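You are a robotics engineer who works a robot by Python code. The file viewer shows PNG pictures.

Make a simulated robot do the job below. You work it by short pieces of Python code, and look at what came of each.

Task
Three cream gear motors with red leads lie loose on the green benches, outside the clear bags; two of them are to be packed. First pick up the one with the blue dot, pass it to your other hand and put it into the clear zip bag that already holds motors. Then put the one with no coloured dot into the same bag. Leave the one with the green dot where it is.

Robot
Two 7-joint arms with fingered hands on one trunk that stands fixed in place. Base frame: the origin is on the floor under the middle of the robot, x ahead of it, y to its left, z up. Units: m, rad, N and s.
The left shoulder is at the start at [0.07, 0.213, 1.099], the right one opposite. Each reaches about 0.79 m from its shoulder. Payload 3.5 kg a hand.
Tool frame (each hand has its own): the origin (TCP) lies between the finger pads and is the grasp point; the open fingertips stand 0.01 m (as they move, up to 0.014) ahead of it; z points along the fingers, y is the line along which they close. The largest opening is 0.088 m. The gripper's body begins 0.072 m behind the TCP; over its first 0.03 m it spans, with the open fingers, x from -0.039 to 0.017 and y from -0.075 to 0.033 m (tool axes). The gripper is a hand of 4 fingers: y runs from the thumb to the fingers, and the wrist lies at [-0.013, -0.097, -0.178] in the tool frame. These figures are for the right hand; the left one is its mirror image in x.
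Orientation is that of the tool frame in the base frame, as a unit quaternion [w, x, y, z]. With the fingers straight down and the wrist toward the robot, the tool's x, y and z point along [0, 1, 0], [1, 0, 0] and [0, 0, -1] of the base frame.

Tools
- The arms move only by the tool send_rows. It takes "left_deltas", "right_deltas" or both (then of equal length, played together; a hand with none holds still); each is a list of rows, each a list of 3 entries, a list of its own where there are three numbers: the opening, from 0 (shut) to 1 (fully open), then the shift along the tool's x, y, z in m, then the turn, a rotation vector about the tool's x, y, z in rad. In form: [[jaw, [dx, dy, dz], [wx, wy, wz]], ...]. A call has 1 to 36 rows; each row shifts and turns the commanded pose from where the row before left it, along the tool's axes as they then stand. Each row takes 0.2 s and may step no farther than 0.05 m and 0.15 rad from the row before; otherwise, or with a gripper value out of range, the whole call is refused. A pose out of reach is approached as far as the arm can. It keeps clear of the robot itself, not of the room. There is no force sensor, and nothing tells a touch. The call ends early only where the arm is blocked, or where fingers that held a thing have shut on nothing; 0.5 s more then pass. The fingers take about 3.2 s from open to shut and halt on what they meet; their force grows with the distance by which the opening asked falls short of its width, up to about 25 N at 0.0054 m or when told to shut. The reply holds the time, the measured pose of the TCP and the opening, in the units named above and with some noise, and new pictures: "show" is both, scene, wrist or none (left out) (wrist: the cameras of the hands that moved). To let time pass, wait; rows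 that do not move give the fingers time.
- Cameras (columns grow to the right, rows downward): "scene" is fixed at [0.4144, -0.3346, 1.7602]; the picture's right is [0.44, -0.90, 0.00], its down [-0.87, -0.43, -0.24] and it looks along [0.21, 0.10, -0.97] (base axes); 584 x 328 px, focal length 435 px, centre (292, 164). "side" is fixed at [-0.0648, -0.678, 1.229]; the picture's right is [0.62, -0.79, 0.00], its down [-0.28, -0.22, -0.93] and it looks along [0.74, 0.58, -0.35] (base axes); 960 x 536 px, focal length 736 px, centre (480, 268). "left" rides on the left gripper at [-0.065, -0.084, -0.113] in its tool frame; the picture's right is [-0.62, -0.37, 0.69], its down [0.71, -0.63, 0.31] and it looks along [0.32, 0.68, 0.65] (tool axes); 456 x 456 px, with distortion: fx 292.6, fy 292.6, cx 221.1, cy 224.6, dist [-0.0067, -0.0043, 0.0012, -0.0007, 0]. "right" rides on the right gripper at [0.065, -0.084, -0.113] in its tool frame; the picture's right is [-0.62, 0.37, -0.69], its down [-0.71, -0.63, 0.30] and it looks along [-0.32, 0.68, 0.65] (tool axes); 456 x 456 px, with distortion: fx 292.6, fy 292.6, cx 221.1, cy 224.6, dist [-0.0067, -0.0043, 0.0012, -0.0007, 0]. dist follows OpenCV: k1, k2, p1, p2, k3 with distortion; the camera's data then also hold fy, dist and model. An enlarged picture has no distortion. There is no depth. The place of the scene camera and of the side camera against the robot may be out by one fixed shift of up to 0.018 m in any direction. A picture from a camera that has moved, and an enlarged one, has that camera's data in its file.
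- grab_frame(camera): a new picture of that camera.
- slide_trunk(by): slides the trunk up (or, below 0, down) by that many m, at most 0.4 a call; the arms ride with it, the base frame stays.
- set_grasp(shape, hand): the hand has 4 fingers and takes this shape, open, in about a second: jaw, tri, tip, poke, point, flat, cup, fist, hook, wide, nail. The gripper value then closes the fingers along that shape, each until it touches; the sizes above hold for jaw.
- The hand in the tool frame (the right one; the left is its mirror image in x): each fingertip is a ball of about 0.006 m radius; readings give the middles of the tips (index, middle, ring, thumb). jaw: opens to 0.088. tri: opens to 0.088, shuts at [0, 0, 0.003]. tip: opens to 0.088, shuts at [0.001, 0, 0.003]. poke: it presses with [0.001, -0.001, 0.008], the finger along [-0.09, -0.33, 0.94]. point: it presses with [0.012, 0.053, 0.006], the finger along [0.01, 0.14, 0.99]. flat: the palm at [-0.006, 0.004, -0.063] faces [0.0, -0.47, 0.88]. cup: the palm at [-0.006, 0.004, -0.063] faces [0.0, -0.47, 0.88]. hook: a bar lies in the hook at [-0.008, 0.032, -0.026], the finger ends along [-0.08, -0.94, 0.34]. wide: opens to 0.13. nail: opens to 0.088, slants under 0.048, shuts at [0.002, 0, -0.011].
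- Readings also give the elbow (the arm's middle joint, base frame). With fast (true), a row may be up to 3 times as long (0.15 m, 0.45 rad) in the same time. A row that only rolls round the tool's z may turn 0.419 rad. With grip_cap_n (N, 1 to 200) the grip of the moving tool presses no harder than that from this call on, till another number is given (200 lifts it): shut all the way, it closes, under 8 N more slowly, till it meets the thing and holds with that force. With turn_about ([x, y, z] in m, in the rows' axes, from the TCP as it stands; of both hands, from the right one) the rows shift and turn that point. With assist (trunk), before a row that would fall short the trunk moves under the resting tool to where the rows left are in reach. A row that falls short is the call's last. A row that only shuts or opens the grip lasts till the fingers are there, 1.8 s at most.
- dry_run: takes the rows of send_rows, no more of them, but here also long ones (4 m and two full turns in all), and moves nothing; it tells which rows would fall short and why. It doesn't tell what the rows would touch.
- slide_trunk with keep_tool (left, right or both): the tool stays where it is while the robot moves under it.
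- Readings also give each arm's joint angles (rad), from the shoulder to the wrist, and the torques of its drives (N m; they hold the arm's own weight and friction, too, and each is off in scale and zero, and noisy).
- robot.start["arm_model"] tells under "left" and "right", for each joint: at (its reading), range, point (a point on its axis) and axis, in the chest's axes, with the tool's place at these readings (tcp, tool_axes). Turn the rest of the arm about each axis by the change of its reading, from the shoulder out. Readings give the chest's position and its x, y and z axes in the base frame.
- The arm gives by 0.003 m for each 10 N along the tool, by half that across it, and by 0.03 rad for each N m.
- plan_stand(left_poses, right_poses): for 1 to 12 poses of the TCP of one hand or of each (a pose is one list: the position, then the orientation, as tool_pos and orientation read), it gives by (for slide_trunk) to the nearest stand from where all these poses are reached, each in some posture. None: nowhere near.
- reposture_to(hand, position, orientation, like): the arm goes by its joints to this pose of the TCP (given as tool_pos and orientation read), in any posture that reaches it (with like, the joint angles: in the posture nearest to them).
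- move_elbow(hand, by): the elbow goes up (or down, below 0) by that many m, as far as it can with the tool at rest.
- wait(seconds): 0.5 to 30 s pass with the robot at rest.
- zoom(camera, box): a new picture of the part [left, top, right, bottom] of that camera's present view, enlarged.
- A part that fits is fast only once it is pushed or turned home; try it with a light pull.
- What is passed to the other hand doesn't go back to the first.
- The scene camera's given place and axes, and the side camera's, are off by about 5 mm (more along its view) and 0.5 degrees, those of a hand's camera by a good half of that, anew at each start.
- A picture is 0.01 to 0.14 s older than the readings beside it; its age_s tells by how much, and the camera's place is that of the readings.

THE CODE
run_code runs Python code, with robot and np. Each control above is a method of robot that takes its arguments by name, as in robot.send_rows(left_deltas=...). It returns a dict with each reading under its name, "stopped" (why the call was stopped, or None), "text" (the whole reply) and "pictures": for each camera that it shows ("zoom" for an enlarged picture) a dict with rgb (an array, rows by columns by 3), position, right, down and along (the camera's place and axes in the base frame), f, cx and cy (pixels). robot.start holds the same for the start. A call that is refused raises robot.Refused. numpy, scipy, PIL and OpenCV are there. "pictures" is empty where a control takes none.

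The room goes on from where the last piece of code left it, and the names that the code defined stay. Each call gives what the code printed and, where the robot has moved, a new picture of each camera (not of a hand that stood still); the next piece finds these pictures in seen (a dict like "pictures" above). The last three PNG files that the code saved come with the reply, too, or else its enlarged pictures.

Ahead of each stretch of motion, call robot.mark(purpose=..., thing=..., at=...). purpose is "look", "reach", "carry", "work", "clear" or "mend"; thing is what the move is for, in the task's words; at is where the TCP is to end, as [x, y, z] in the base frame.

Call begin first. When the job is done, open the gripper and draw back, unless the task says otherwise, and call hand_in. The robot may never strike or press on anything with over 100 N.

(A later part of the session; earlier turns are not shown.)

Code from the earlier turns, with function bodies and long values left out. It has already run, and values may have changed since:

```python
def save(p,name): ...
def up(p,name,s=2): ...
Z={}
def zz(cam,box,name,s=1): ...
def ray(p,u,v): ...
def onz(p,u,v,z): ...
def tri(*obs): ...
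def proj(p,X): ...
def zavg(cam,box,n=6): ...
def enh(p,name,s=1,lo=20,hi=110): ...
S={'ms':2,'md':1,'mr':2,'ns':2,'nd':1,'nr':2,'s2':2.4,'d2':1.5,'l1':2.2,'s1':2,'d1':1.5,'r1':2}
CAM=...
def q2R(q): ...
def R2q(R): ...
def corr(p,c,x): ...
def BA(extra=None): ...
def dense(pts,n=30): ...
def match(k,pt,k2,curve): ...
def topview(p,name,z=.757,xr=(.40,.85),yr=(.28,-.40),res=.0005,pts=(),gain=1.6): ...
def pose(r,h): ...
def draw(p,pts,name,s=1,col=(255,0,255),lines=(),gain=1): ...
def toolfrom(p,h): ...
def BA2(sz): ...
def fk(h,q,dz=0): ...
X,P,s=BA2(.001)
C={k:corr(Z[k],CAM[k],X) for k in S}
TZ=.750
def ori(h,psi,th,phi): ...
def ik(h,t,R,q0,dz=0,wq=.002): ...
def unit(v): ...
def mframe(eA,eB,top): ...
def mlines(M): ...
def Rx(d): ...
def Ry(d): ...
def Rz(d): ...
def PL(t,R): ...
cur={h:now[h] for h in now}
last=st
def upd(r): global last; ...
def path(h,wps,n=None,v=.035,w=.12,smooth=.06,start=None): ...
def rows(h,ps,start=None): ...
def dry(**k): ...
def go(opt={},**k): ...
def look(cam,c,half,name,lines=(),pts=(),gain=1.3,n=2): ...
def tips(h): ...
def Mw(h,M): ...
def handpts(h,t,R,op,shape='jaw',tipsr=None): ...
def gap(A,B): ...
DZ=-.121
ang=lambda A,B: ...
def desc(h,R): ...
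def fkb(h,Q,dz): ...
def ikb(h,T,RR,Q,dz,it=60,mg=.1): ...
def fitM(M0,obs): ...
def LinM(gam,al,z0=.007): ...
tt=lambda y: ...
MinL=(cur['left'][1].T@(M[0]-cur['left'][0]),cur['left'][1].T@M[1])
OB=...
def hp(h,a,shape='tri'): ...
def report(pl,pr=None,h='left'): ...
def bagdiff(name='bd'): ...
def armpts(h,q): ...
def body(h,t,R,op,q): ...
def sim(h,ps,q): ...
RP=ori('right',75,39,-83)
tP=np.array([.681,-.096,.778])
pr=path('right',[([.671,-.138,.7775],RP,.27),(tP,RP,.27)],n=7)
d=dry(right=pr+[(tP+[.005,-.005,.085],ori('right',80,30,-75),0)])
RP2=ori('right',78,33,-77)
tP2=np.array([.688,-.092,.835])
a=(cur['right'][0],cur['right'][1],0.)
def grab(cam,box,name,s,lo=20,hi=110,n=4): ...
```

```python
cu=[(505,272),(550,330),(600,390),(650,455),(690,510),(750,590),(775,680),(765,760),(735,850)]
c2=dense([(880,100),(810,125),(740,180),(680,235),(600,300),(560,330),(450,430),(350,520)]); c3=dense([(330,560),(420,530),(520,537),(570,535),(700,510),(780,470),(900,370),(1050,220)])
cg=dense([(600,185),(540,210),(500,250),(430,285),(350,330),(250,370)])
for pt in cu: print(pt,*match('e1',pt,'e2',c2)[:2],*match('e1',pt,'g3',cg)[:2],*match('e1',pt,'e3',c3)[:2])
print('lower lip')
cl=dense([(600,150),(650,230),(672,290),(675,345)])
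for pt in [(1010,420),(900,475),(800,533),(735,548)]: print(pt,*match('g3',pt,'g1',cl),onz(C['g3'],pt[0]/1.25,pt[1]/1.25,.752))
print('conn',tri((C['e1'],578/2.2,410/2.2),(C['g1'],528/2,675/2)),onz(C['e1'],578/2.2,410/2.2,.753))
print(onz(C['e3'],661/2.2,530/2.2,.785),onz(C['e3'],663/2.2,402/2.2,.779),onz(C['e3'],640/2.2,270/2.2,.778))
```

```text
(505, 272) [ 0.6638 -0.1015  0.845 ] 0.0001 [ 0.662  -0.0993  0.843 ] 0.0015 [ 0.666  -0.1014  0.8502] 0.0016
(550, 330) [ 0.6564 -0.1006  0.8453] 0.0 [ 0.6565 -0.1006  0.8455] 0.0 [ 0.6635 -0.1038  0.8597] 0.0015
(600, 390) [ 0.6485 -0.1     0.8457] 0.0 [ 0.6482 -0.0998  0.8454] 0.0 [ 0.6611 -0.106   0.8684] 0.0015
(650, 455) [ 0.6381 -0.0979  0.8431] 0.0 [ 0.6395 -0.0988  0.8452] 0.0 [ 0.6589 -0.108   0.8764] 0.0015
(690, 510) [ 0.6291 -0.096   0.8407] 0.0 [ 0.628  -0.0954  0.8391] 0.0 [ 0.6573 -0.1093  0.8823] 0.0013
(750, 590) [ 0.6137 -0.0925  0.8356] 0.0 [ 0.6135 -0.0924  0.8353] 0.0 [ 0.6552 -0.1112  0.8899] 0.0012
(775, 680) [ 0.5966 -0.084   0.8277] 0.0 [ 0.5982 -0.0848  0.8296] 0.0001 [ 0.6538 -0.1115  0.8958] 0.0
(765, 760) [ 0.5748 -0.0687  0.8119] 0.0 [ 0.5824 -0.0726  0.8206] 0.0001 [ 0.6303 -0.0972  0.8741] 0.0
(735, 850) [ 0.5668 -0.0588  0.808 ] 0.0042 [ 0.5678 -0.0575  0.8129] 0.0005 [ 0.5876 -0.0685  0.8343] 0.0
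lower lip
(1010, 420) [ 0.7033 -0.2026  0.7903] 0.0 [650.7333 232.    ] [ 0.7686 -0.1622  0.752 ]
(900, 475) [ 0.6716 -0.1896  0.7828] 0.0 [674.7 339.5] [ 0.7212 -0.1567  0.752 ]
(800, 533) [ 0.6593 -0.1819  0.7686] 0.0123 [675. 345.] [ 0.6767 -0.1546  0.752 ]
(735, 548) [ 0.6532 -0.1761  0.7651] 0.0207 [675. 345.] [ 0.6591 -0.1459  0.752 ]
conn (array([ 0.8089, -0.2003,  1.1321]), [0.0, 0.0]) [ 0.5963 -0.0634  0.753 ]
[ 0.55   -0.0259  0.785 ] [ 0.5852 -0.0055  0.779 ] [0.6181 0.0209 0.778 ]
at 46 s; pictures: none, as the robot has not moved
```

```python
lip2=dense([(0.682,-0.105,0.845),(0.6638,-0.1015,0.845),(0.6485,-0.1,0.8457),(0.6291,-0.096,0.8407),(0.6137,-0.0925,0.8356),(0.5966,-0.084,0.828),(0.577,-0.07,0.815),(.555,-.047,.803),(.535,-.02,.80)],8)
OB[3]=[.545,-.02,.768,.022]; OB[2]=[.585,-.005,.77,.022]; OB[5]=[.618,.021,.77,.023]
def over(A,L):
    d=np.linalg.norm(A[:,None,:2]-L[None,:,:2],axis=2); h=A[:,None,2]+np.sqrt(np.maximum(A[:,None,3]**2-d**2,0))-L[None,:,2]; h[d>A[:,None,3]]=-1; return h.max()
qL=np.array(last['left_joint angles']); qR=np.array(last['right_joint angles'])
BR=np.r_[handpts('right',*cur['right'],0,tipsr=last['right_fingertips']),armpts('right',qR)]
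for t in [(.61,-.11),(.628,-.075),(.642,-.038)]:
  for psi in ({-.11:(-15,),-.075:(-5,),-.038:(0,10)}[t[1]]):
    for th,phi in [(40,12),(32,12),(25,12),(32,28),(25,0)]:
        R=ori('left',psi,th,phi); low=min(l[:,2].min() for l in mlines((R@MinL[0],R@MinL[1]))); T=np.array([*t,TZ-low+.005])
        q,e=ikb('left',T[None],R[None],qL,DZ,mg=.015); H=handpts('left',T,R,.027,'tri'); A=np.r_[H,armpts('left',q[0])]
        print(t,psi,th,phi,'reach %.3f over lip %.3f obst %.3f right %.3f low %.3f tilt %.0f z %.3f'%(e[0],over(H,lip2),gap(H,OB),gap(A,BR),(A[:,2]-A[:,3]).min()-TZ,np.degrees(np.arccos(-(R@MinL[1])[2,2])),T[2]))
```

```text
(0.61, -0.11) -15 40 12 reach 0.000 over lip 0.012 obst 0.031 right 0.047 low 0.022 tilt 27 z 0.783
(0.61, -0.11) -15 32 12 reach 0.000 over lip 0.005 obst 0.024 right 0.047 low 0.016 tilt 35 z 0.783
(0.61, -0.11) -15 25 12 reach 0.000 over lip 0.000 obst 0.019 right 0.048 low 0.011 tilt 42 z 0.782
(0.61, -0.11) -15 32 28 reach 0.000 over lip 0.007 obst 0.025 right 0.043 low 0.017 tilt 38 z 0.783
(0.61, -0.11) -15 25 0 reach 0.000 over lip -0.001 obst 0.021 right 0.052 low 0.010 tilt 41 z 0.782
(0.628, -0.075) -5 40 12 reach 0.000 over lip 0.042 obst 0.018 right 0.040 low 0.022 tilt 27 z 0.783
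(0.628, -0.075) -5 32 12 reach 0.000 over lip 0.034 obst 0.009 right 0.048 low 0.016 tilt 35 z 0.783
(0.628, -0.075) -5 25 12 reach 0.000 over lip 0.026 obst 0.002 right 0.049 low 0.011 tilt 42 z 0.782
(0.628, -0.075) -5 32 28 reach 0.000 over lip 0.035 obst 0.013 right 0.043 low 0.017 tilt 38 z 0.783
(0.628, -0.075) -5 25 0 reach 0.000 over lip 0.024 obst 0.002 right 0.048 low 0.010 tilt 41 z 0.782
(0.642, -0.038) 0 40 12 reach 0.000 over lip 0.055 obst -0.001 right 0.020 low 0.022 tilt 27 z 0.783
(0.642, -0.038) 0 32 12 reach 0.000 over lip 0.044 obst -0.006 right 0.038 low 0.016 tilt 35 z 0.783
(0.642, -0.038) 0 25 12 reach 0.000 over lip 0.034 obst -0.012 right 0.050 low 0.011 tilt 42 z 0.782
(0.642, -0.038) 0 32 28 reach 0.000 over lip 0.041 obst -0.006 right 0.055 low 0.017 tilt 38 z 0.783
(0.642, -0.038) 0 25 0 reach 0.000 over lip 0.037 obst -0.010 right 0.041 low 0.010 tilt 41 z 0.782
(0.642, -0.038) 10 40 12 reach 0.001 over lip 0.049 obst 0.004 right 0.003 low 0.022 tilt 27 z 0.783
(0.642, -0.038) 10 32 12 reach 0.000 over lip 0.038 obst 0.001 right 0.021 low 0.016 tilt 35 z 0.783
(0.642, -0.038) 10 25 12 reach 0.000 over lip 0.030 obst -0.003 right 0.036 low 0.011 tilt 42 z 0.782
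(0.642, -0.038) 10 32 28 reach 0.000 over lip 0.037 obst -0.001 right 0.043 low 0.017 tilt 38 z 0.783
(0.642, -0.038) 10 25 0 reach 0.003 over lip 0.031 obst -0.006 right 0.023 low 0.010 tilt 41 z 0.782
at 46 s; pictures: none, as the robot has not moved
```

```python
RP3=ori('right',72,28,-90); tP3=np.array([.684,-.08,.848])
pl=path('left',[([.598,-.122,.788],ori('left',-18,28,12),.22),([.624,-.088,.786],ori('left',-4,27,12),.22)],n=10)
pr=path('right',[(tP3,RP3,0.)],n=5); pr+=pr[-1:]*5
ex=[(np.array([.643,-.043,.783]),ori('left',12,34,15),.22)]
d=dry(left=pl+ex,right=pr+pr[-1:]); print(d)
BLs,q1=sim('left',pl+ex,qL); BRs,q2=sim('right',pr+pr[-1:],qR); g=np.round([gap(a,b) for a,b in zip(BLs,BRs)],3); print(g,np.round([gap(a,OB) for a in BLs],3),np.round([(a[:,2]-a[:,3]).min()-TZ for a in BLs],3))
if d.startswith('every') and g.min()>.012:
    robot.mark(purpose='carry',thing='gear motor with the blue dot, into the clear zip bag',at=[.643,-.043,.78])
    r=go(left=pl,right=pr)
    grab('right',[130,236,350,456],'e1',2.2); look('left',[.64,-.07,.80],.11,'g2',(),(),gain=1.8); look('side',[.64,-.08,.80],.09,'g3',(),(),gain=1.8)
```

```text
left hand would fall short: row 11 (row 11: the arm would meet the robot's body; short by 0.009 m and 0.052 rad; the last pose is in reach with the trunk moved by -0.05 m; with assist the robot looks for a place from which the rows are in reach)
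left fingertips at the last pose, as now bent (base frame): [[0.648, -0.027, 0.791], [0.639, -0.024, 0.779], [0.585, -0.055, 0.797], [0.645, -0.064, 0.778]]
right fingertips at the last pose, as now bent (base frame): [[0.689, -0.079, 0.843], [0.677, -0.073, 0.845], [0.663, -0.071, 0.849], [0.685, -0.073, 0.852]]
[0.057 0.051 0.046 0.042 0.04  0.039 0.036 0.035 0.035 0.036 0.015] [0.051 0.046 0.042 0.038 0.034 0.03  0.025 0.021 0.017 0.015 0.007] [0.028 0.026 0.024 0.022 0.02  0.019 0.018 0.017 0.017 0.016 0.018]
at 46 s; pictures: scene, side
```

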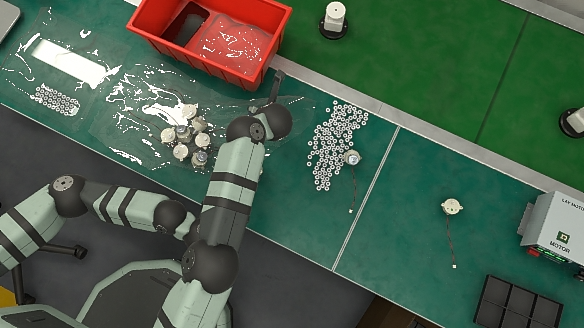

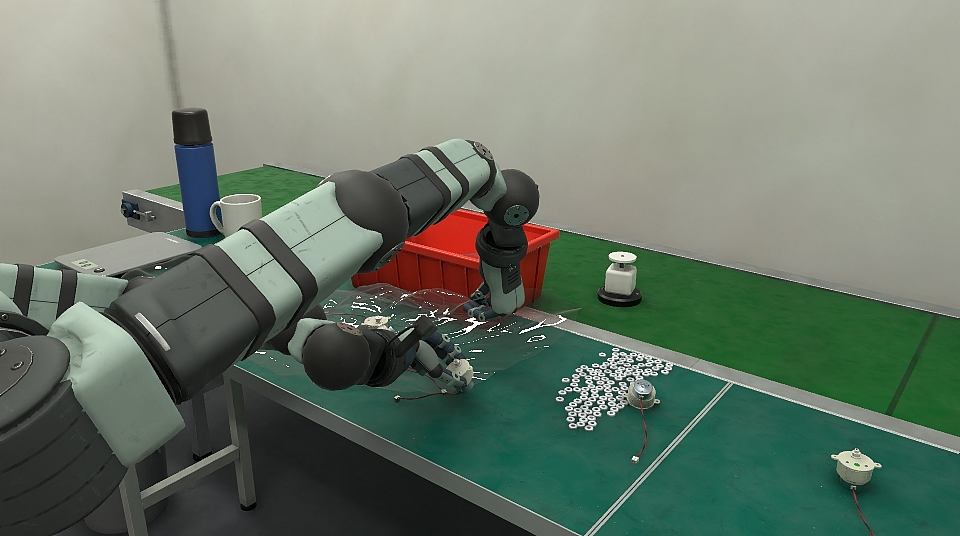

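```python
for o in [(6,34,15),(8,34,28),(4,38,25),(12,34,30)]:
    print(o,dry(left=pl+[(np.array([.643,-.043,.783]),ori('left',*o),.22)],right=pr+pr[-1:]).split('\n')[0])
d=dry(left=pl,right=pr)
if d.startswith('every'):
    robot.mark(purpose='carry',thing='gear motor with the blue dot, into the clear zip bag',at=[.643,-.043,.78])
    r=go(left=pl,right=pr)
    grab('right',[130,236,350,456],'e1',2.2); look('left',[.64,-.07,.80],.11,'g2',(),(),gain=1.8); look('side',[.64,-.08,.80],.09,'g3',(),(),gain=1.8)
```

```text
(6, 34, 15) every row is in reach
(8, 34, 28) every row is in reach
(4, 38, 25) every row is in reach
(12, 34, 30) every row is in reach
stopped: None clock 48.8 chest [0.0034, 0.0004, 0.9784]
left 10 rows; pos [ 0.6232 -0.0895  0.7859] err [-0.0008 -0.0015 -0.0001] rot [ 0.0009  0.0053 -0.0096] open 0.0249 
 q [1.236, -0.288, 1.597, 0.962, 0.206, 1.81, -0.089] tau [14.93, -3.76, 4.3, 1.75, -0.59, 0.25, 0.04] 
 tips [[-0.0071, 0.0175, 0.0038], [0.0075, 0.0189, 0.0032], [0.0214, -0.0034, -0.056], [0.0004, -0.0194, 0.002]] elbow [0.3302, 0.1016, 0.888]
right 10 rows; pos [ 0.6848 -0.0799  0.8489] err [0.0008 0.0001 0.0009] rot [-0.001   0.0038  0.    ] open 0.0001 
 q [1.857, 0.0, 0.712, 0.414, 0.838, -1.171, 1.213] tau [19.53, 0.36, 1.7, -3.62, -0.49, -0.08, 0.04] 
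 tips [[0.0045, 0.0032, 0.0035], [-0.009, 0.0019, 0.0044], [-0.0224, -0.001, 0.0003], [0.0004, -0.0046, 0.0041]] elbow [0.3598, -0.1932, 1.0415]
at 49 s; pictures: scene, right, left, side, e1.png, g2.png, g3.png
```

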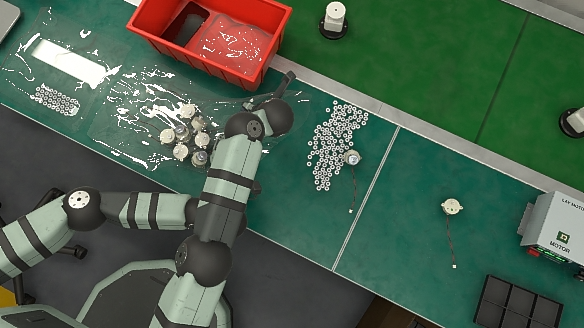

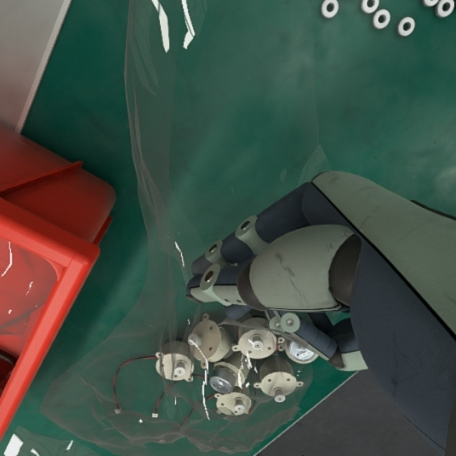

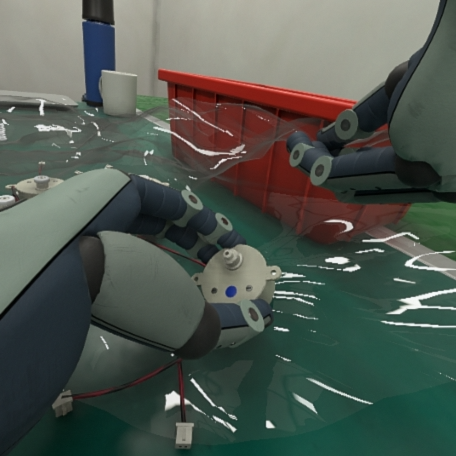

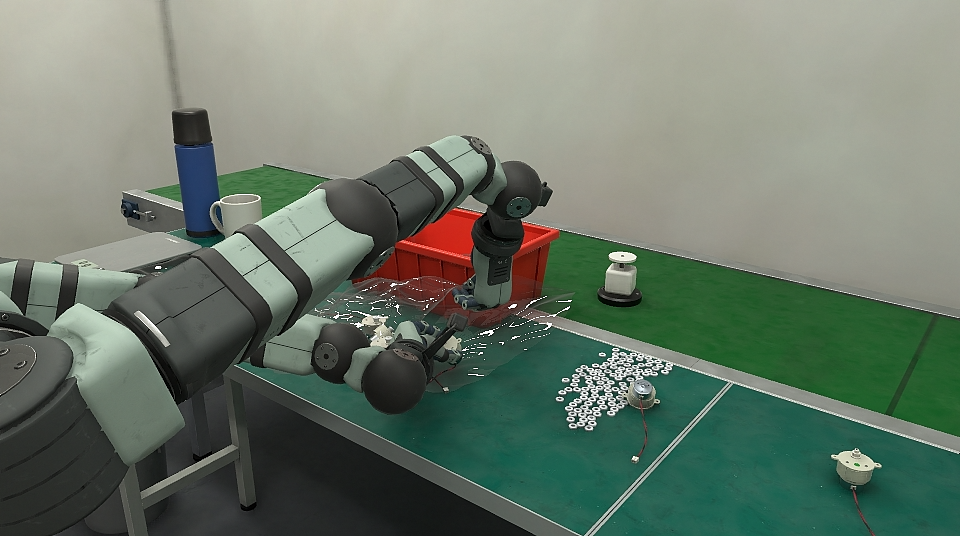

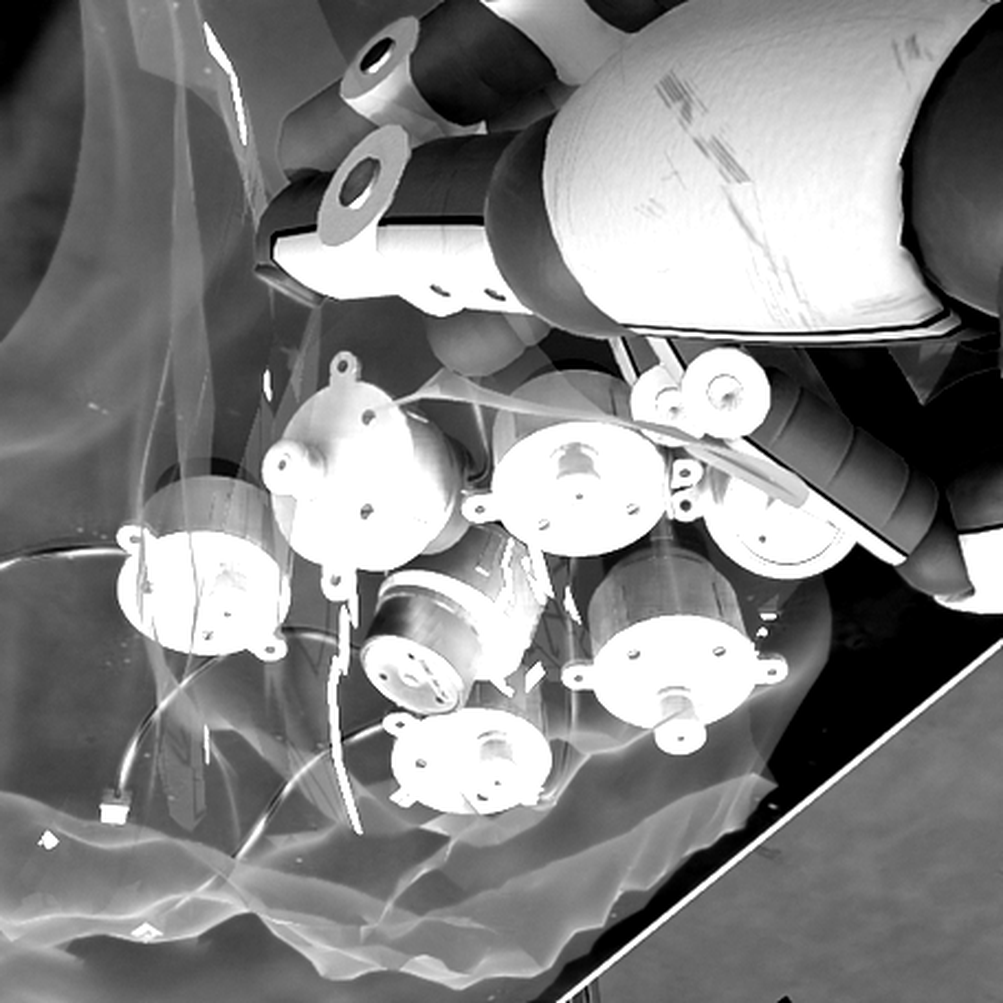

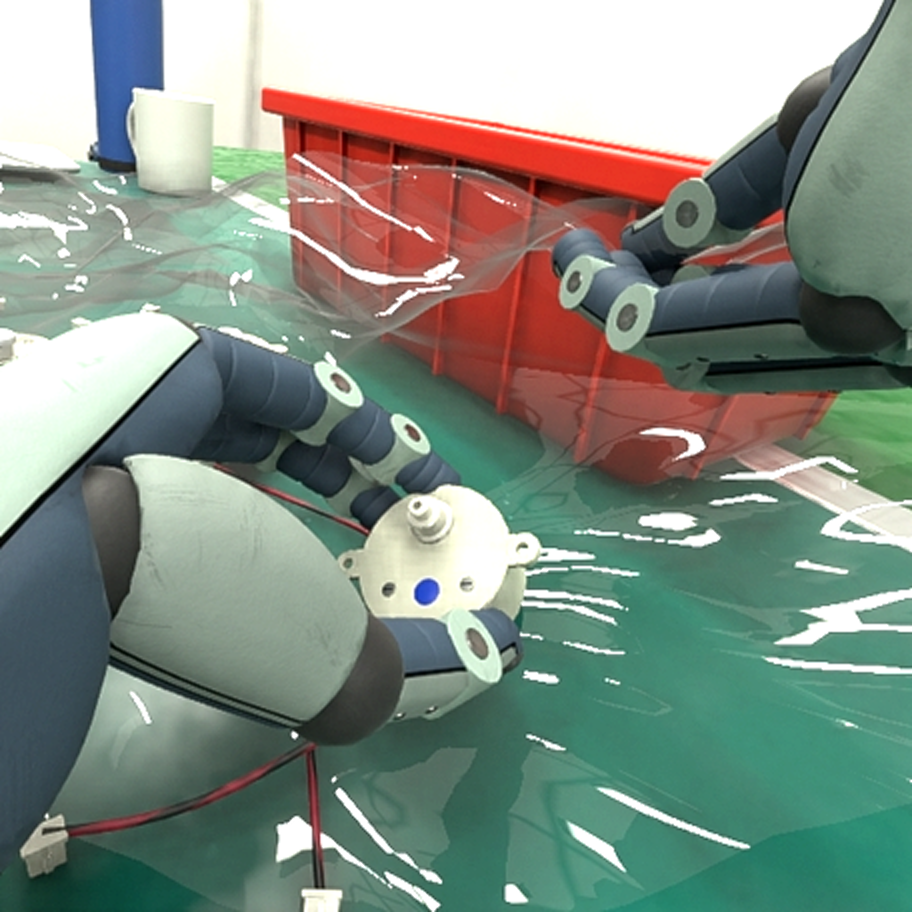

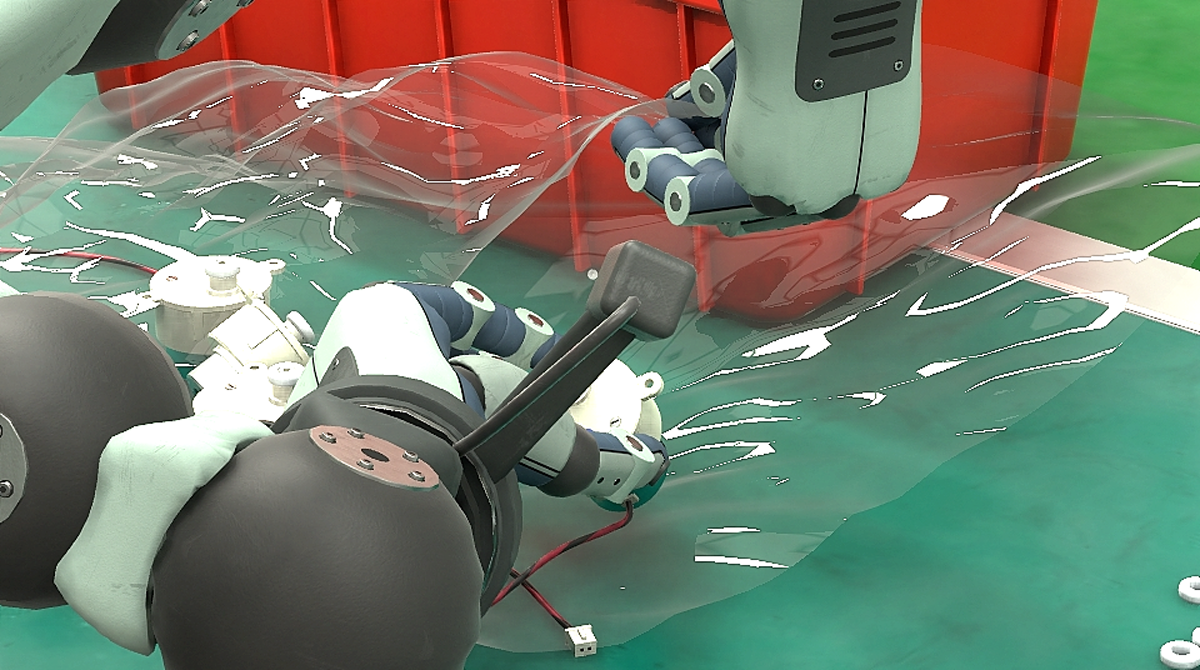

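```python
qL=np.array(last['left_joint angles']); qR=np.array(last['right_joint angles'])
BR=np.r_[handpts('right',*cur['right'],0,tipsr=last['right_fingertips']),armpts('right',qR)]
for t in [(.642,-.046),(.636,-.05)]:
  for o in [(0,43,14),(5,43,14),(5,43,22),(10,43,22),(0,48,20),(5,40,18)]:
    R=ori('left',*o); low=min(l[:,2].min() for l in mlines((R@MinL[0],R@MinL[1]))); T=np.array([*t,TZ-low+.003])
    q,e=ikb('left',T[None],R[None],qL,DZ,mg=.015); H=handpts('left',T,R,.04,'tri'); A=np.r_[H,armpts('left',q[0])]
    print(t,o,'obst %.3f right %.3f tilt %.0f'%(gap(H,OB),gap(A,BR),np.degrees(np.arccos(-(R@MinL[1])[2,2]))),T,T+R@(MinL[0]+MinL[1]@[.0036,0,.028]),dry(left=[(T,R,.22)])[:25])
```

```text
(0.642, -0.046) (0, 43, 14) obst 0.005 right 0.017 tilt 24 [ 0.642  -0.046   0.7813] [ 0.6507 -0.0466  0.758 ] every row is in reach
lef
(0.642, -0.046) (5, 43, 14) obst 0.006 right 0.009 tilt 24 [ 0.642  -0.046   0.7813] [ 0.6507 -0.0458  0.758 ] every row is in reach
lef
(0.642, -0.046) (5, 43, 22) obst 0.007 right 0.022 tilt 26 [ 0.642  -0.046   0.7816] [ 0.6506 -0.0443  0.7584] every row is in reach
lef
(0.642, -0.046) (10, 43, 22) obst 0.010 right 0.015 tilt 26 [ 0.642  -0.046   0.7816] [ 0.6504 -0.0435  0.7584] every row is in reach
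lef
(0.642, -0.046) (0, 48, 20) obst 0.007 right 0.017 tilt 21 [ 0.642  -0.046   0.7813] [ 0.6487 -0.0454  0.7574] every row is in reach
lef
(0.642, -0.046) (5, 40, 18) obst 0.006 right 0.022 tilt 28 [ 0.642  -0.046   0.7814] [ 0.6519 -0.0449  0.7587] every row is in reach
lef
(0.636, -0.05) (0, 43, 14) obst 0.007 right 0.024 tilt 24 [ 0.636  -0.05    0.7813] [ 0.6447 -0.0506  0.758 ] every row is in reach
lef
(0.636, -0.05) (5, 43, 14) obst 0.008 right 0.016 tilt 24 [ 0.636  -0.05    0.7813] [ 0.6447 -0.0498  0.758 ] every row is in reach
lef
(0.636, -0.05) (5, 43, 22) obst 0.009 right 0.029 tilt 26 [ 0.636  -0.05    0.7816] [ 0.6446 -0.0483  0.7584] every row is in reach
lef
(0.636, -0.05) (10, 43, 22) obst 0.011 right 0.022 tilt 26 [ 0.636  -0.05    0.7816] [ 0.6444 -0.0475  0.7584] every row is in reach
lef
(0.636, -0.05) (0, 48, 20) obst 0.009 right 0.024 tilt 21 [ 0.636  -0.05    0.7813] [ 0.6427 -0.0494  0.7574] every row is in reach
lef
(0.636, -0.05) (5, 40, 18) obst 0.008 right 0.029 tilt 28 [ 0.636  -0.05    0.7814] [ 0.6459 -0.0489  0.7587] every row is in reach
lef
at 49 s; pictures: scene, side
```

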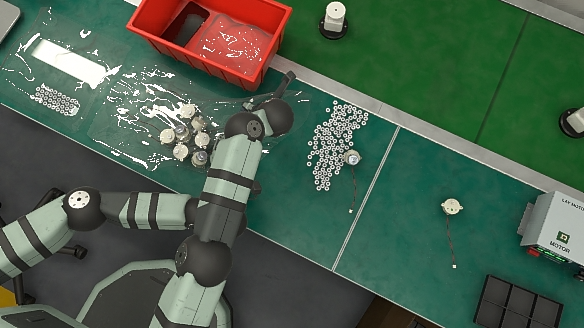

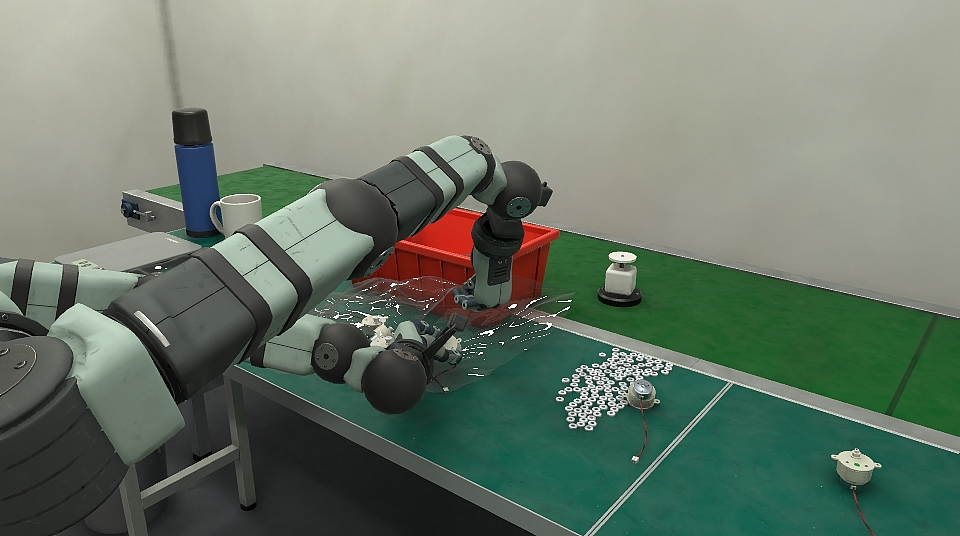

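```python
RE=ori('left',8,43,22); tE=np.array([.640,-.046,.7815])
pl=path('left',[([.636,-.066,.785],ori('left',4,32,18),.22),(tE,RE,.22)],n=8)
d=dry(left=pl); print(d[:200])
if d.startswith('every'):
    r=go(left=pl); M=Mw('left',MinL)
    look('right',[.61,-.0,.78],.085,'g1',(),(),gain=1.6); look('left',[.64,-.04,.79],.11,'g2',mlines(M),(),gain=1.8); look('scene',[.61,-.01,.78],.08,'g3',mlines(M),(),gain=1.2)
```

```text
every row is in reach
left fingertips at the last pose, as now bent (base frame): [[0.649, -0.03, 0.79], [0.639, -0.025, 0.78], [0.585, -0.049, 0.804], [0.639, -0.064, 0.775]]
stopped: None clock 51.4 chest [0.0035, 0.0004, 0.9784]
left 8 rows; pos [ 0.6402 -0.0459  0.7817] err [0.0002 0.0001 0.0002] rot [-0.0013 -0.0062  0.0004] open 0.0249 
 q [1.239, -0.321, 1.824, 0.777, 0.305, 1.834, -0.335] tau [15.5, -3.87, 3.83, 2.19, -0.56, 0.25, 0.0] 
 tips [[-0.0071, 0.0175, 0.0038], [0.0075, 0.0189, 0.0032], [0.0214, -0.0034, -0.056], [0.0004, -0.0194, 0.002]] elbow [0.3297, 0.0926, 0.8964]
at 52 s; pictures: scene, left, side, g1.png, g2.png, g3.png
```

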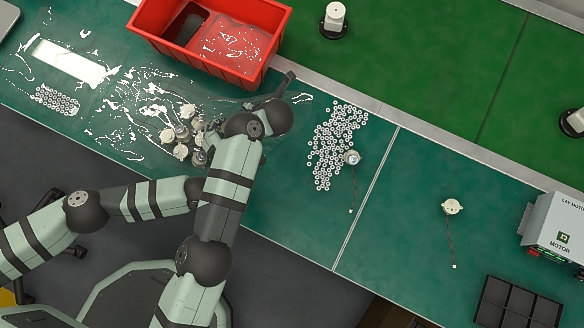

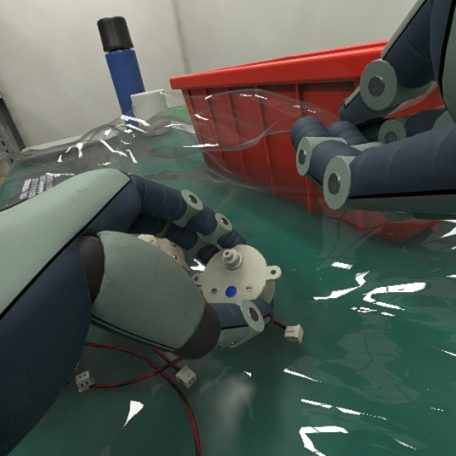

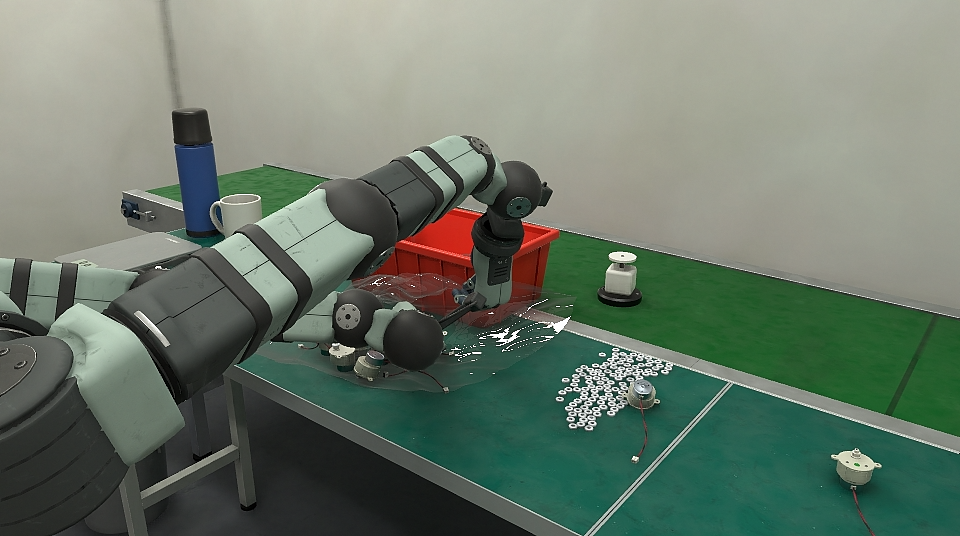

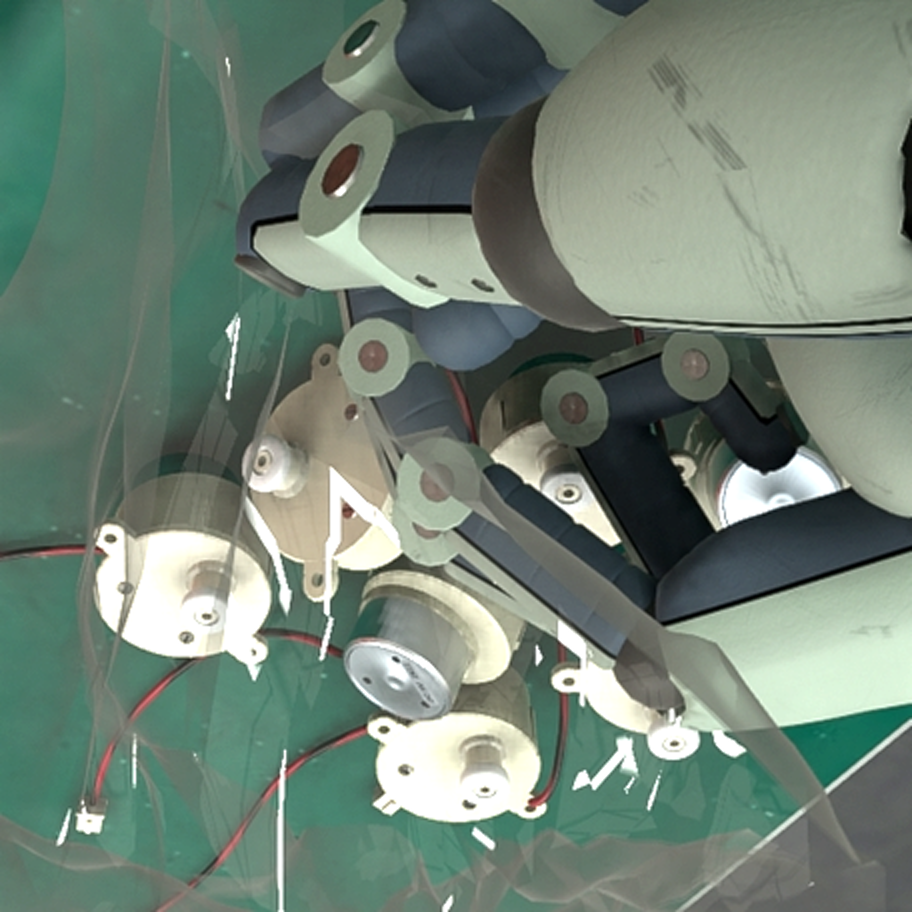

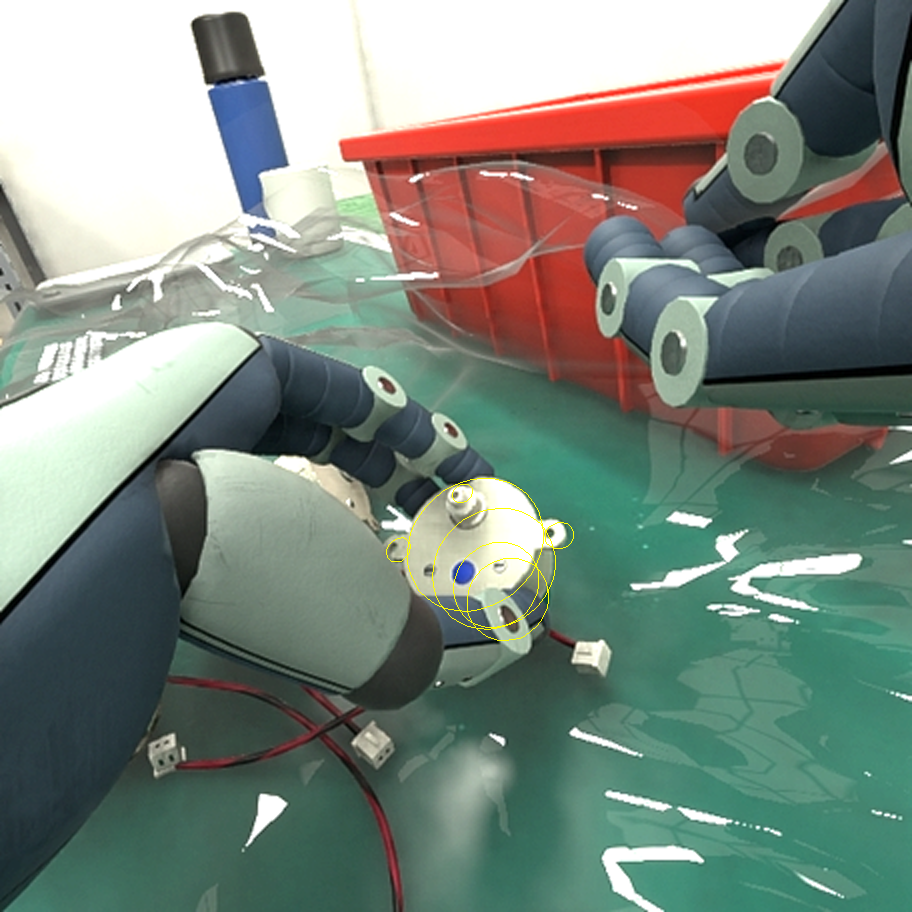

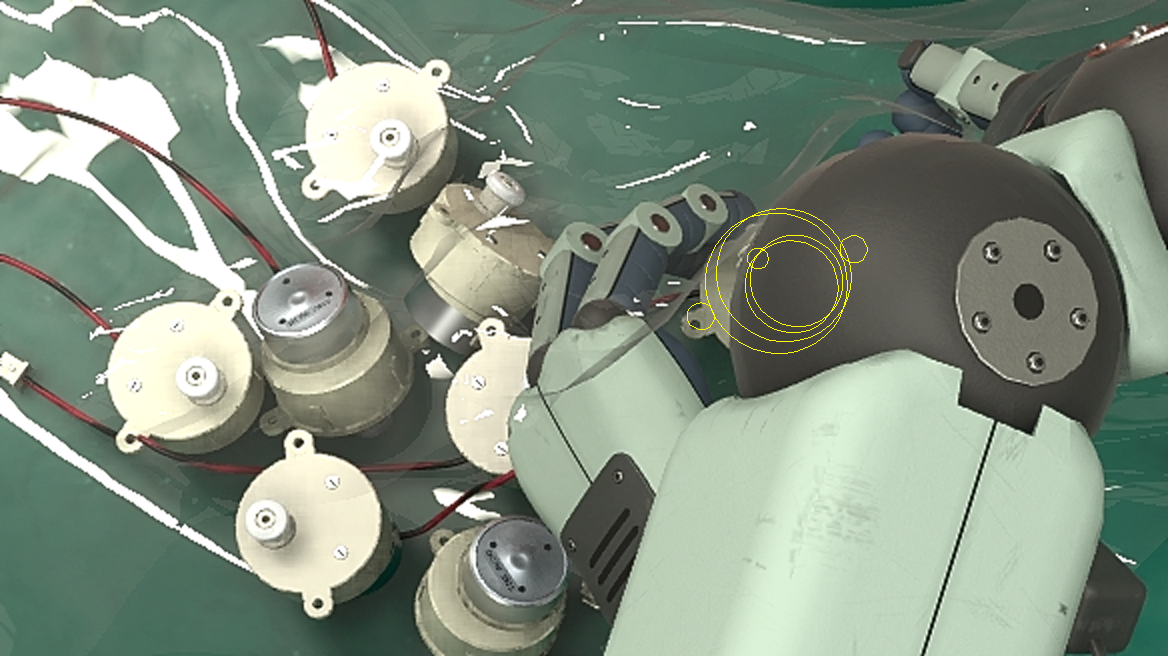

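```python
qL=np.array(last['left_joint angles']); qR=np.array(last['right_joint angles'])
candL=[(p,psi,32,phi) for p in [(.585,-.052),(.61,-.072),(.64,-.087),(.675,-.097)] for psi in (-20,0,20,40,60) for phi in (-110,-90,-70)]
T=np.array([[*c[0],.779] for c in candL]); RL=np.array([ori('left',*c[1:]) for c in candL])
q0=np.array([1.7,-.1,1.,1.,.5,.8,1.]); qa,e1=ikb('left',T,RL,q0,DZ,mg=.03,it=100); T2=T+[0,.012,.072]; qb,e2=ikb('left',T2,RL,qa,DZ,mg=.03)
okL=np.where(e1+e2<.002)[0]; print([candL[k] for k in okL])
BLk={k:body('left',T2[k],RL[k],0,qb[k]) for k in okL}
for S2 in [(.635,-.058),(.605,-.047),(.68,-.072)]:
    candR=[(psi,30,phi) for psi in (70,85,100,115) for phi in (-20,0,20,40)]
    Rr=np.array([ori('right',*c) for c in candR]); Tr=np.tile([*S2,.772],(len(candR),1)); qr,e=ikb('right',Tr,Rr,np.array([1.6,.5,.9,.9,-.4,-.6,-.4]),DZ,mg=.05)
    res=[]
    for j in np.where(e<.002)[0]:
        A=body('right',Tr[j],Rr[j],.03,qr[j]); A0=A.copy(); A0[:,:3]-=[.015,.06,0]
        res+=[(round(min(gap(A,BLk[k]),gap(A0,BLk[k])),3),candR[j],candL[k]) for k in okL]
    print(S2); seenp={}
    for x in sorted(res,key=lambda x:-x[0]):
        key=x[2][0]; seenp[key]=seenp.get(key,0)+1
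        if seenp[key]<=4: print('  ',*x)
```

```text
[((0.585, -0.052), -20, 32, -110), ((0.585, -0.052), -20, 32, -90), ((0.585, -0.052), -20, 32, -70), ((0.585, -0.052), 40, 32, -110), ((0.61, -0.072), -20, 32, -110), ((0.61, -0.072), -20, 32, -90), ((0.61, -0.072), -20, 32, -70), ((0.61, -0.072), 0, 32, -110), ((0.64, -0.087), -20, 32, -110), ((0.64, -0.087), -20, 32, -90), ((0.64, -0.087), 0, 32, -110)]
(0.635, -0.058)
   0.073 (115, 30, 20) ((0.585, -0.052), -20, 32, -110)
   0.073 (115, 30, 20) ((0.585, -0.052), -20, 32, -90)
   0.073 (115, 30, 20) ((0.585, -0.052), -20, 32, -70)
   0.07 (100, 30, 40) ((0.585, -0.052), -20, 32, -110)
   0.052 (115, 30, 20) ((0.61, -0.072), -20, 32, -110)
   0.051 (115, 30, 20) ((0.61, -0.072), -20, 32, -90)
   0.051 (115, 30, 20) ((0.61, -0.072), -20, 32, -70)
   0.051 (115, 30, 20) ((0.61, -0.072), 0, 32, -110)
   0.03 (115, 30, 0) ((0.64, -0.087), -20, 32, -110)
   0.03 (115, 30, 0) ((0.64, -0.087), -20, 32, -90)
   0.03 (115, 30, 20) ((0.64, -0.087), -20, 32, -110)
   0.03 (115, 30, 20) ((0.64, -0.087), -20, 32, -90)
(0.605, -0.047)
   0.055 (115, 30, 20) ((0.585, -0.052), -20, 32, -70)
   0.054 (115, 30, 20) ((0.585, -0.052), -20, 32, -110)
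   0.054 (115, 30, 20) ((0.585, -0.052), -20, 32, -90)
   0.052 (100, 30, 20) ((0.585, -0.052), -20, 32, -110)
   0.032 (115, 30, 0) ((0.61, -0.072), -20, 32, -110)
   0.032 (115, 30, 0) ((0.61, -0.072), -20, 32, -90)
   0.032 (115, 30, 0) ((0.61, -0.072), -20, 32, -70)
   0.032 (115, 30, 20) ((0.61, -0.072), -20, 32, -110)
   0.025 (70, 30, 0) ((0.64, -0.087), -20, 32, -90)
   0.022 (70, 30, 0) ((0.64, -0.087), -20, 32, -110)
   0.022 (85, 30, 0) ((0.64, -0.087), -20, 32, -90)
   0.021 (85, 30, 0) ((0.64, -0.087), -20, 32, -110)
(0.68, -0.072)
   0.098 (100, 30, 20) ((0.585, -0.052), -20, 32, -70)
   0.097 (100, 30, 20) ((0.585, -0.052), -20, 32, -90)
   0.096 (100, 30, 20) ((0.585, -0.052), -20, 32, -110)
   0.092 (85, 30, 40) ((0.585, -0.052), -20, 32, -110)
   0.072 (85, 30, 40) ((0.61, -0.072), -20, 32, -110)
   0.072 (85, 30, 40) ((0.61, -0.072), -20, 32, -70)
   0.072 (100, 30, 20) ((0.61, -0.072), -20, 32, -70)
   0.071 (85, 30, 40) ((0.61, -0.072), -20, 32, -90)
   0.05 (85, 30, 40) ((0.64, -0.087), -20, 32, -90)
   0.05 (100, 30, 20) ((0.64, -0.087), -20, 32, -110)
   0.049 (85, 30, 40) ((0.64, -0.087), -20, 32, -110)
   0.049 (100, 30, 20) ((0.64, -0.087), -20, 32, -90)
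at 52 s; pictures: none, as the robot has not moved
```

```python
fw=tri((C['g1'],131,230.5),(C['g3'],253,92)); print('F washer',fw)
print('index DIP',tri((C['g1'],373/2,355/2),(C['g3'],354,101.5)),'PIP',tri((C['g1'],437/2,483/2),(C['g3'],659/2,222/2)),'mid PIP',tri((C['g1'],430/2,528/2),(C['g3'],295,120.5)))
print('G',tri((C['g1'],206/2,615/2),(C['g3'],195,68.5)))
for uv in [(324,359),(318,580)]: print([onz(C['g1'],uv[0]/2,uv[1]/2,z) for z in (.772,.78,.788)])
OB2=OB.copy(); OB2[5]=[.62,.021,.769,.020]; OB2=np.r_[OB2,[np.r_[fw[0],.006]]]
H=handpts('left',*cur['left'],.027,'tri'); print('now',gap(H,OB2),gap(np.r_[H,armpts('left',qL)],BR),H[[6,13,27,34]])
for ro,rt in [((72,28,-90),tP3),((88,28,-80),np.array([.688,-.072,.842]))]:
  q,e=ikb('right',rt[None],ori('right',*ro)[None],qR,DZ,mg=.05); B2=np.r_[handpts('right',rt,ori('right',*ro),0,tipsr=last['right_fingertips']),armpts('right',q[0])]; print(ro,e)
  for t in [(.654,-.027)]:
    for o in [(8,43,22),(8,43,32),(16,43,32),(16,48,36),(22,48,42),(0,48,28)]:
      R=ori('left',*o); low=min(l[:,2].min() for l in mlines((R@MinL[0],R@MinL[1]))); T=np.array([*t,TZ-low+.004])
      q,e=ikb('left',T[None],R[None],qL,DZ,mg=.015); H=handpts('left',T,R,.04,'tri'); A=np.r_[H,armpts('left',q[0])]
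      print(t,o,'e %.3f obst %.3f right %.3f tilt %.0f'%(e[0],gap(H,OB2),gap(A,B2),np.degrees(np.arccos(-(R@MinL[1])[2,2]))),T+R@(MinL[0]+MinL[1]@[.0036,0,.028]))
```

```text
F washer (array([0.6361, 0.0288, 0.7719]), [0.0002, 0.0002])
index DIP (array([ 0.6468, -0.0278,  0.8017]), [0.0, 0.0]) PIP (array([ 0.6334, -0.0253,  0.8188]), [0.0002, 0.0002]) mid PIP (array([ 0.6239, -0.0102,  0.811 ]), [0.0, 0.0])
G (array([0.631 , 0.055 , 0.7865]), [0.0001, 0.0001])
[array([0.6398, 0.0003, 0.772 ]), array([ 0.6433, -0.0059,  0.78  ]), array([ 0.6468, -0.0121,  0.788 ])]
[array([0.6095, 0.0498, 0.772 ]), array([0.6142, 0.0416, 0.78  ]), array([0.619 , 0.0333, 0.788 ])]
now 0.007981775070076948 0.019869068454369962 [[ 0.6379 -0.0246  0.8001  0.0075]
 [ 0.6232 -0.0247  0.8168  0.0075]
 [ 0.6293 -0.014   0.7925  0.0075]
 [ 0.6136 -0.0106  0.8086  0.0075]]
(72, 28, -90) [0.]
(0.654, -0.027) (8, 43, 22) e 0.000 obst 0.004 right -0.001 tilt 26 [ 0.6625 -0.0248  0.7594]
(0.654, -0.027) (8, 43, 32) e 0.000 obst 0.005 right 0.015 tilt 29 [ 0.6625 -0.0229  0.7599]
(0.654, -0.027) (16, 43, 32) e 0.000 obst 0.006 right 0.002 tilt 29 [ 0.6618 -0.0218  0.7599]
(0.654, -0.027) (16, 48, 36) e 0.000 obst 0.009 right -0.001 tilt 27 [ 0.6598 -0.0216  0.7594]
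(0.654, -0.027) (22, 48, 42) e 0.004 obst 0.010 right 0.001 tilt 29 [ 0.6591 -0.0199  0.7598]
(0.654, -0.027) (0, 48, 28) e 0.000 obst 0.006 right 0.015 tilt 24 [ 0.6608 -0.0249  0.7589]
(88, 28, -80) [0.]
(0.654, -0.027) (8, 43, 22) e 0.000 obst 0.004 right 0.018 tilt 26 [ 0.6625 -0.0248  0.7594]
(0.654, -0.027) (8, 43, 32) e 0.000 obst 0.005 right 0.034 tilt 29 [ 0.6625 -0.0229  0.7599]
(0.654, -0.027) (16, 43, 32) e 0.000 obst 0.006 right 0.018 tilt 29 [ 0.6618 -0.0218  0.7599]
(0.654, -0.027) (16, 48, 36) e 0.000 obst 0.009 right 0.015 tilt 27 [ 0.6598 -0.0216  0.7594]
(0.654, -0.027) (22, 48, 42) e 0.004 obst 0.010 right 0.015 tilt 29 [ 0.6591 -0.0199  0.7598]
(0.654, -0.027) (0, 48, 28) e 0.000 obst 0.006 right 0.034 tilt 24 [ 0.6608 -0.0249  0.7589]
at 52 s; pictures: none, as the robot has not moved
```

```python
RE=ori('left',4,46,27); tE=np.array([.654,-.027,.7825]); RP4=ori('right',84,28,-82); tP4=np.array([.688,-.072,.840])
pl=path('left',[(tE,RE,.22)],n=5); pr=path('right',[(tP4,RP4,0.)],n=5)
d=dry(left=pl,right=pr); print(d[:200])
BLs,q1=sim('left',pl,qL); BRs,q2=sim('right',pr,qR); g=np.round([gap(a,b) for a,b in zip(BLs,BRs)],3); print(g)
if d.startswith('every') and g.min()>.01:
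    robot.mark(purpose='carry',thing='gear motor with the blue dot, into the clear zip bag',at=tE.tolist())
    r=go(left=pl,right=pr); M=Mw('left',MinL)
    look('right',[.62,-.0,.78],.085,'g1',(),(),gain=1.6); look('left',[.655,-.025,.78],.08,'g2',mlines(M),(),gain=1.8); look('scene',[.62,-.01,.78],.08,'g3',mlines(M),(),gain=1.2)
```

```text
every row is in reach
left fingertips at the last pose, as now bent (base frame): [[0.665, -0.013, 0.791], [0.655, -0.006, 0.782], [0.6, -0.025, 0.809], [0.65, -0.045, 0.775]]
right fingertips at the 
[0.02  0.02  0.021 0.022 0.023]
stopped: None clock 54.4 chest [0.0036, 0.0006, 0.9784]
left 5 rows; pos [ 0.6532 -0.0266  0.7841] err [-0.0008  0.0004  0.0016] rot [-0.002  -0.0019  0.0032] open 0.0249 
 q [1.236, -0.194, 1.859, 0.937, 0.405, 1.785, -0.415] tau [15.41, -2.65, 4.47, 2.81, -0.52, 0.39, 0.09] 
 tips [[-0.0071, 0.0175, 0.0038], [0.0075, 0.0189, 0.0032], [0.0214, -0.0034, -0.056], [0.0004, -0.0194, 0.002]] elbow [0.3433, 0.1267, 0.8922]
right 5 rows; pos [ 0.6886 -0.0723  0.8399] err [ 0.0006 -0.0003 -0.0001] rot [ 0.0029 -0.0009 -0.0072] open 0.0001 
 q [1.827, 0.003, 0.648, 0.405, 0.634, -1.199, 1.084] tau [19.45, 0.35, 1.86, -3.65, -0.44, 0.04, 0.01] 
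 tips [[0.0045, 0.0032, 0.0035], [-0.009, 0.0019, 0.0044], [-0.0224, -0.001, 0.0003], [-0.0008, -0.0052, 0.0044]] elbow [0.3605, -0.194, 1.0312]
at 55 s; pictures: scene, right, left, side, g1.png, g2.png, g3.png
```

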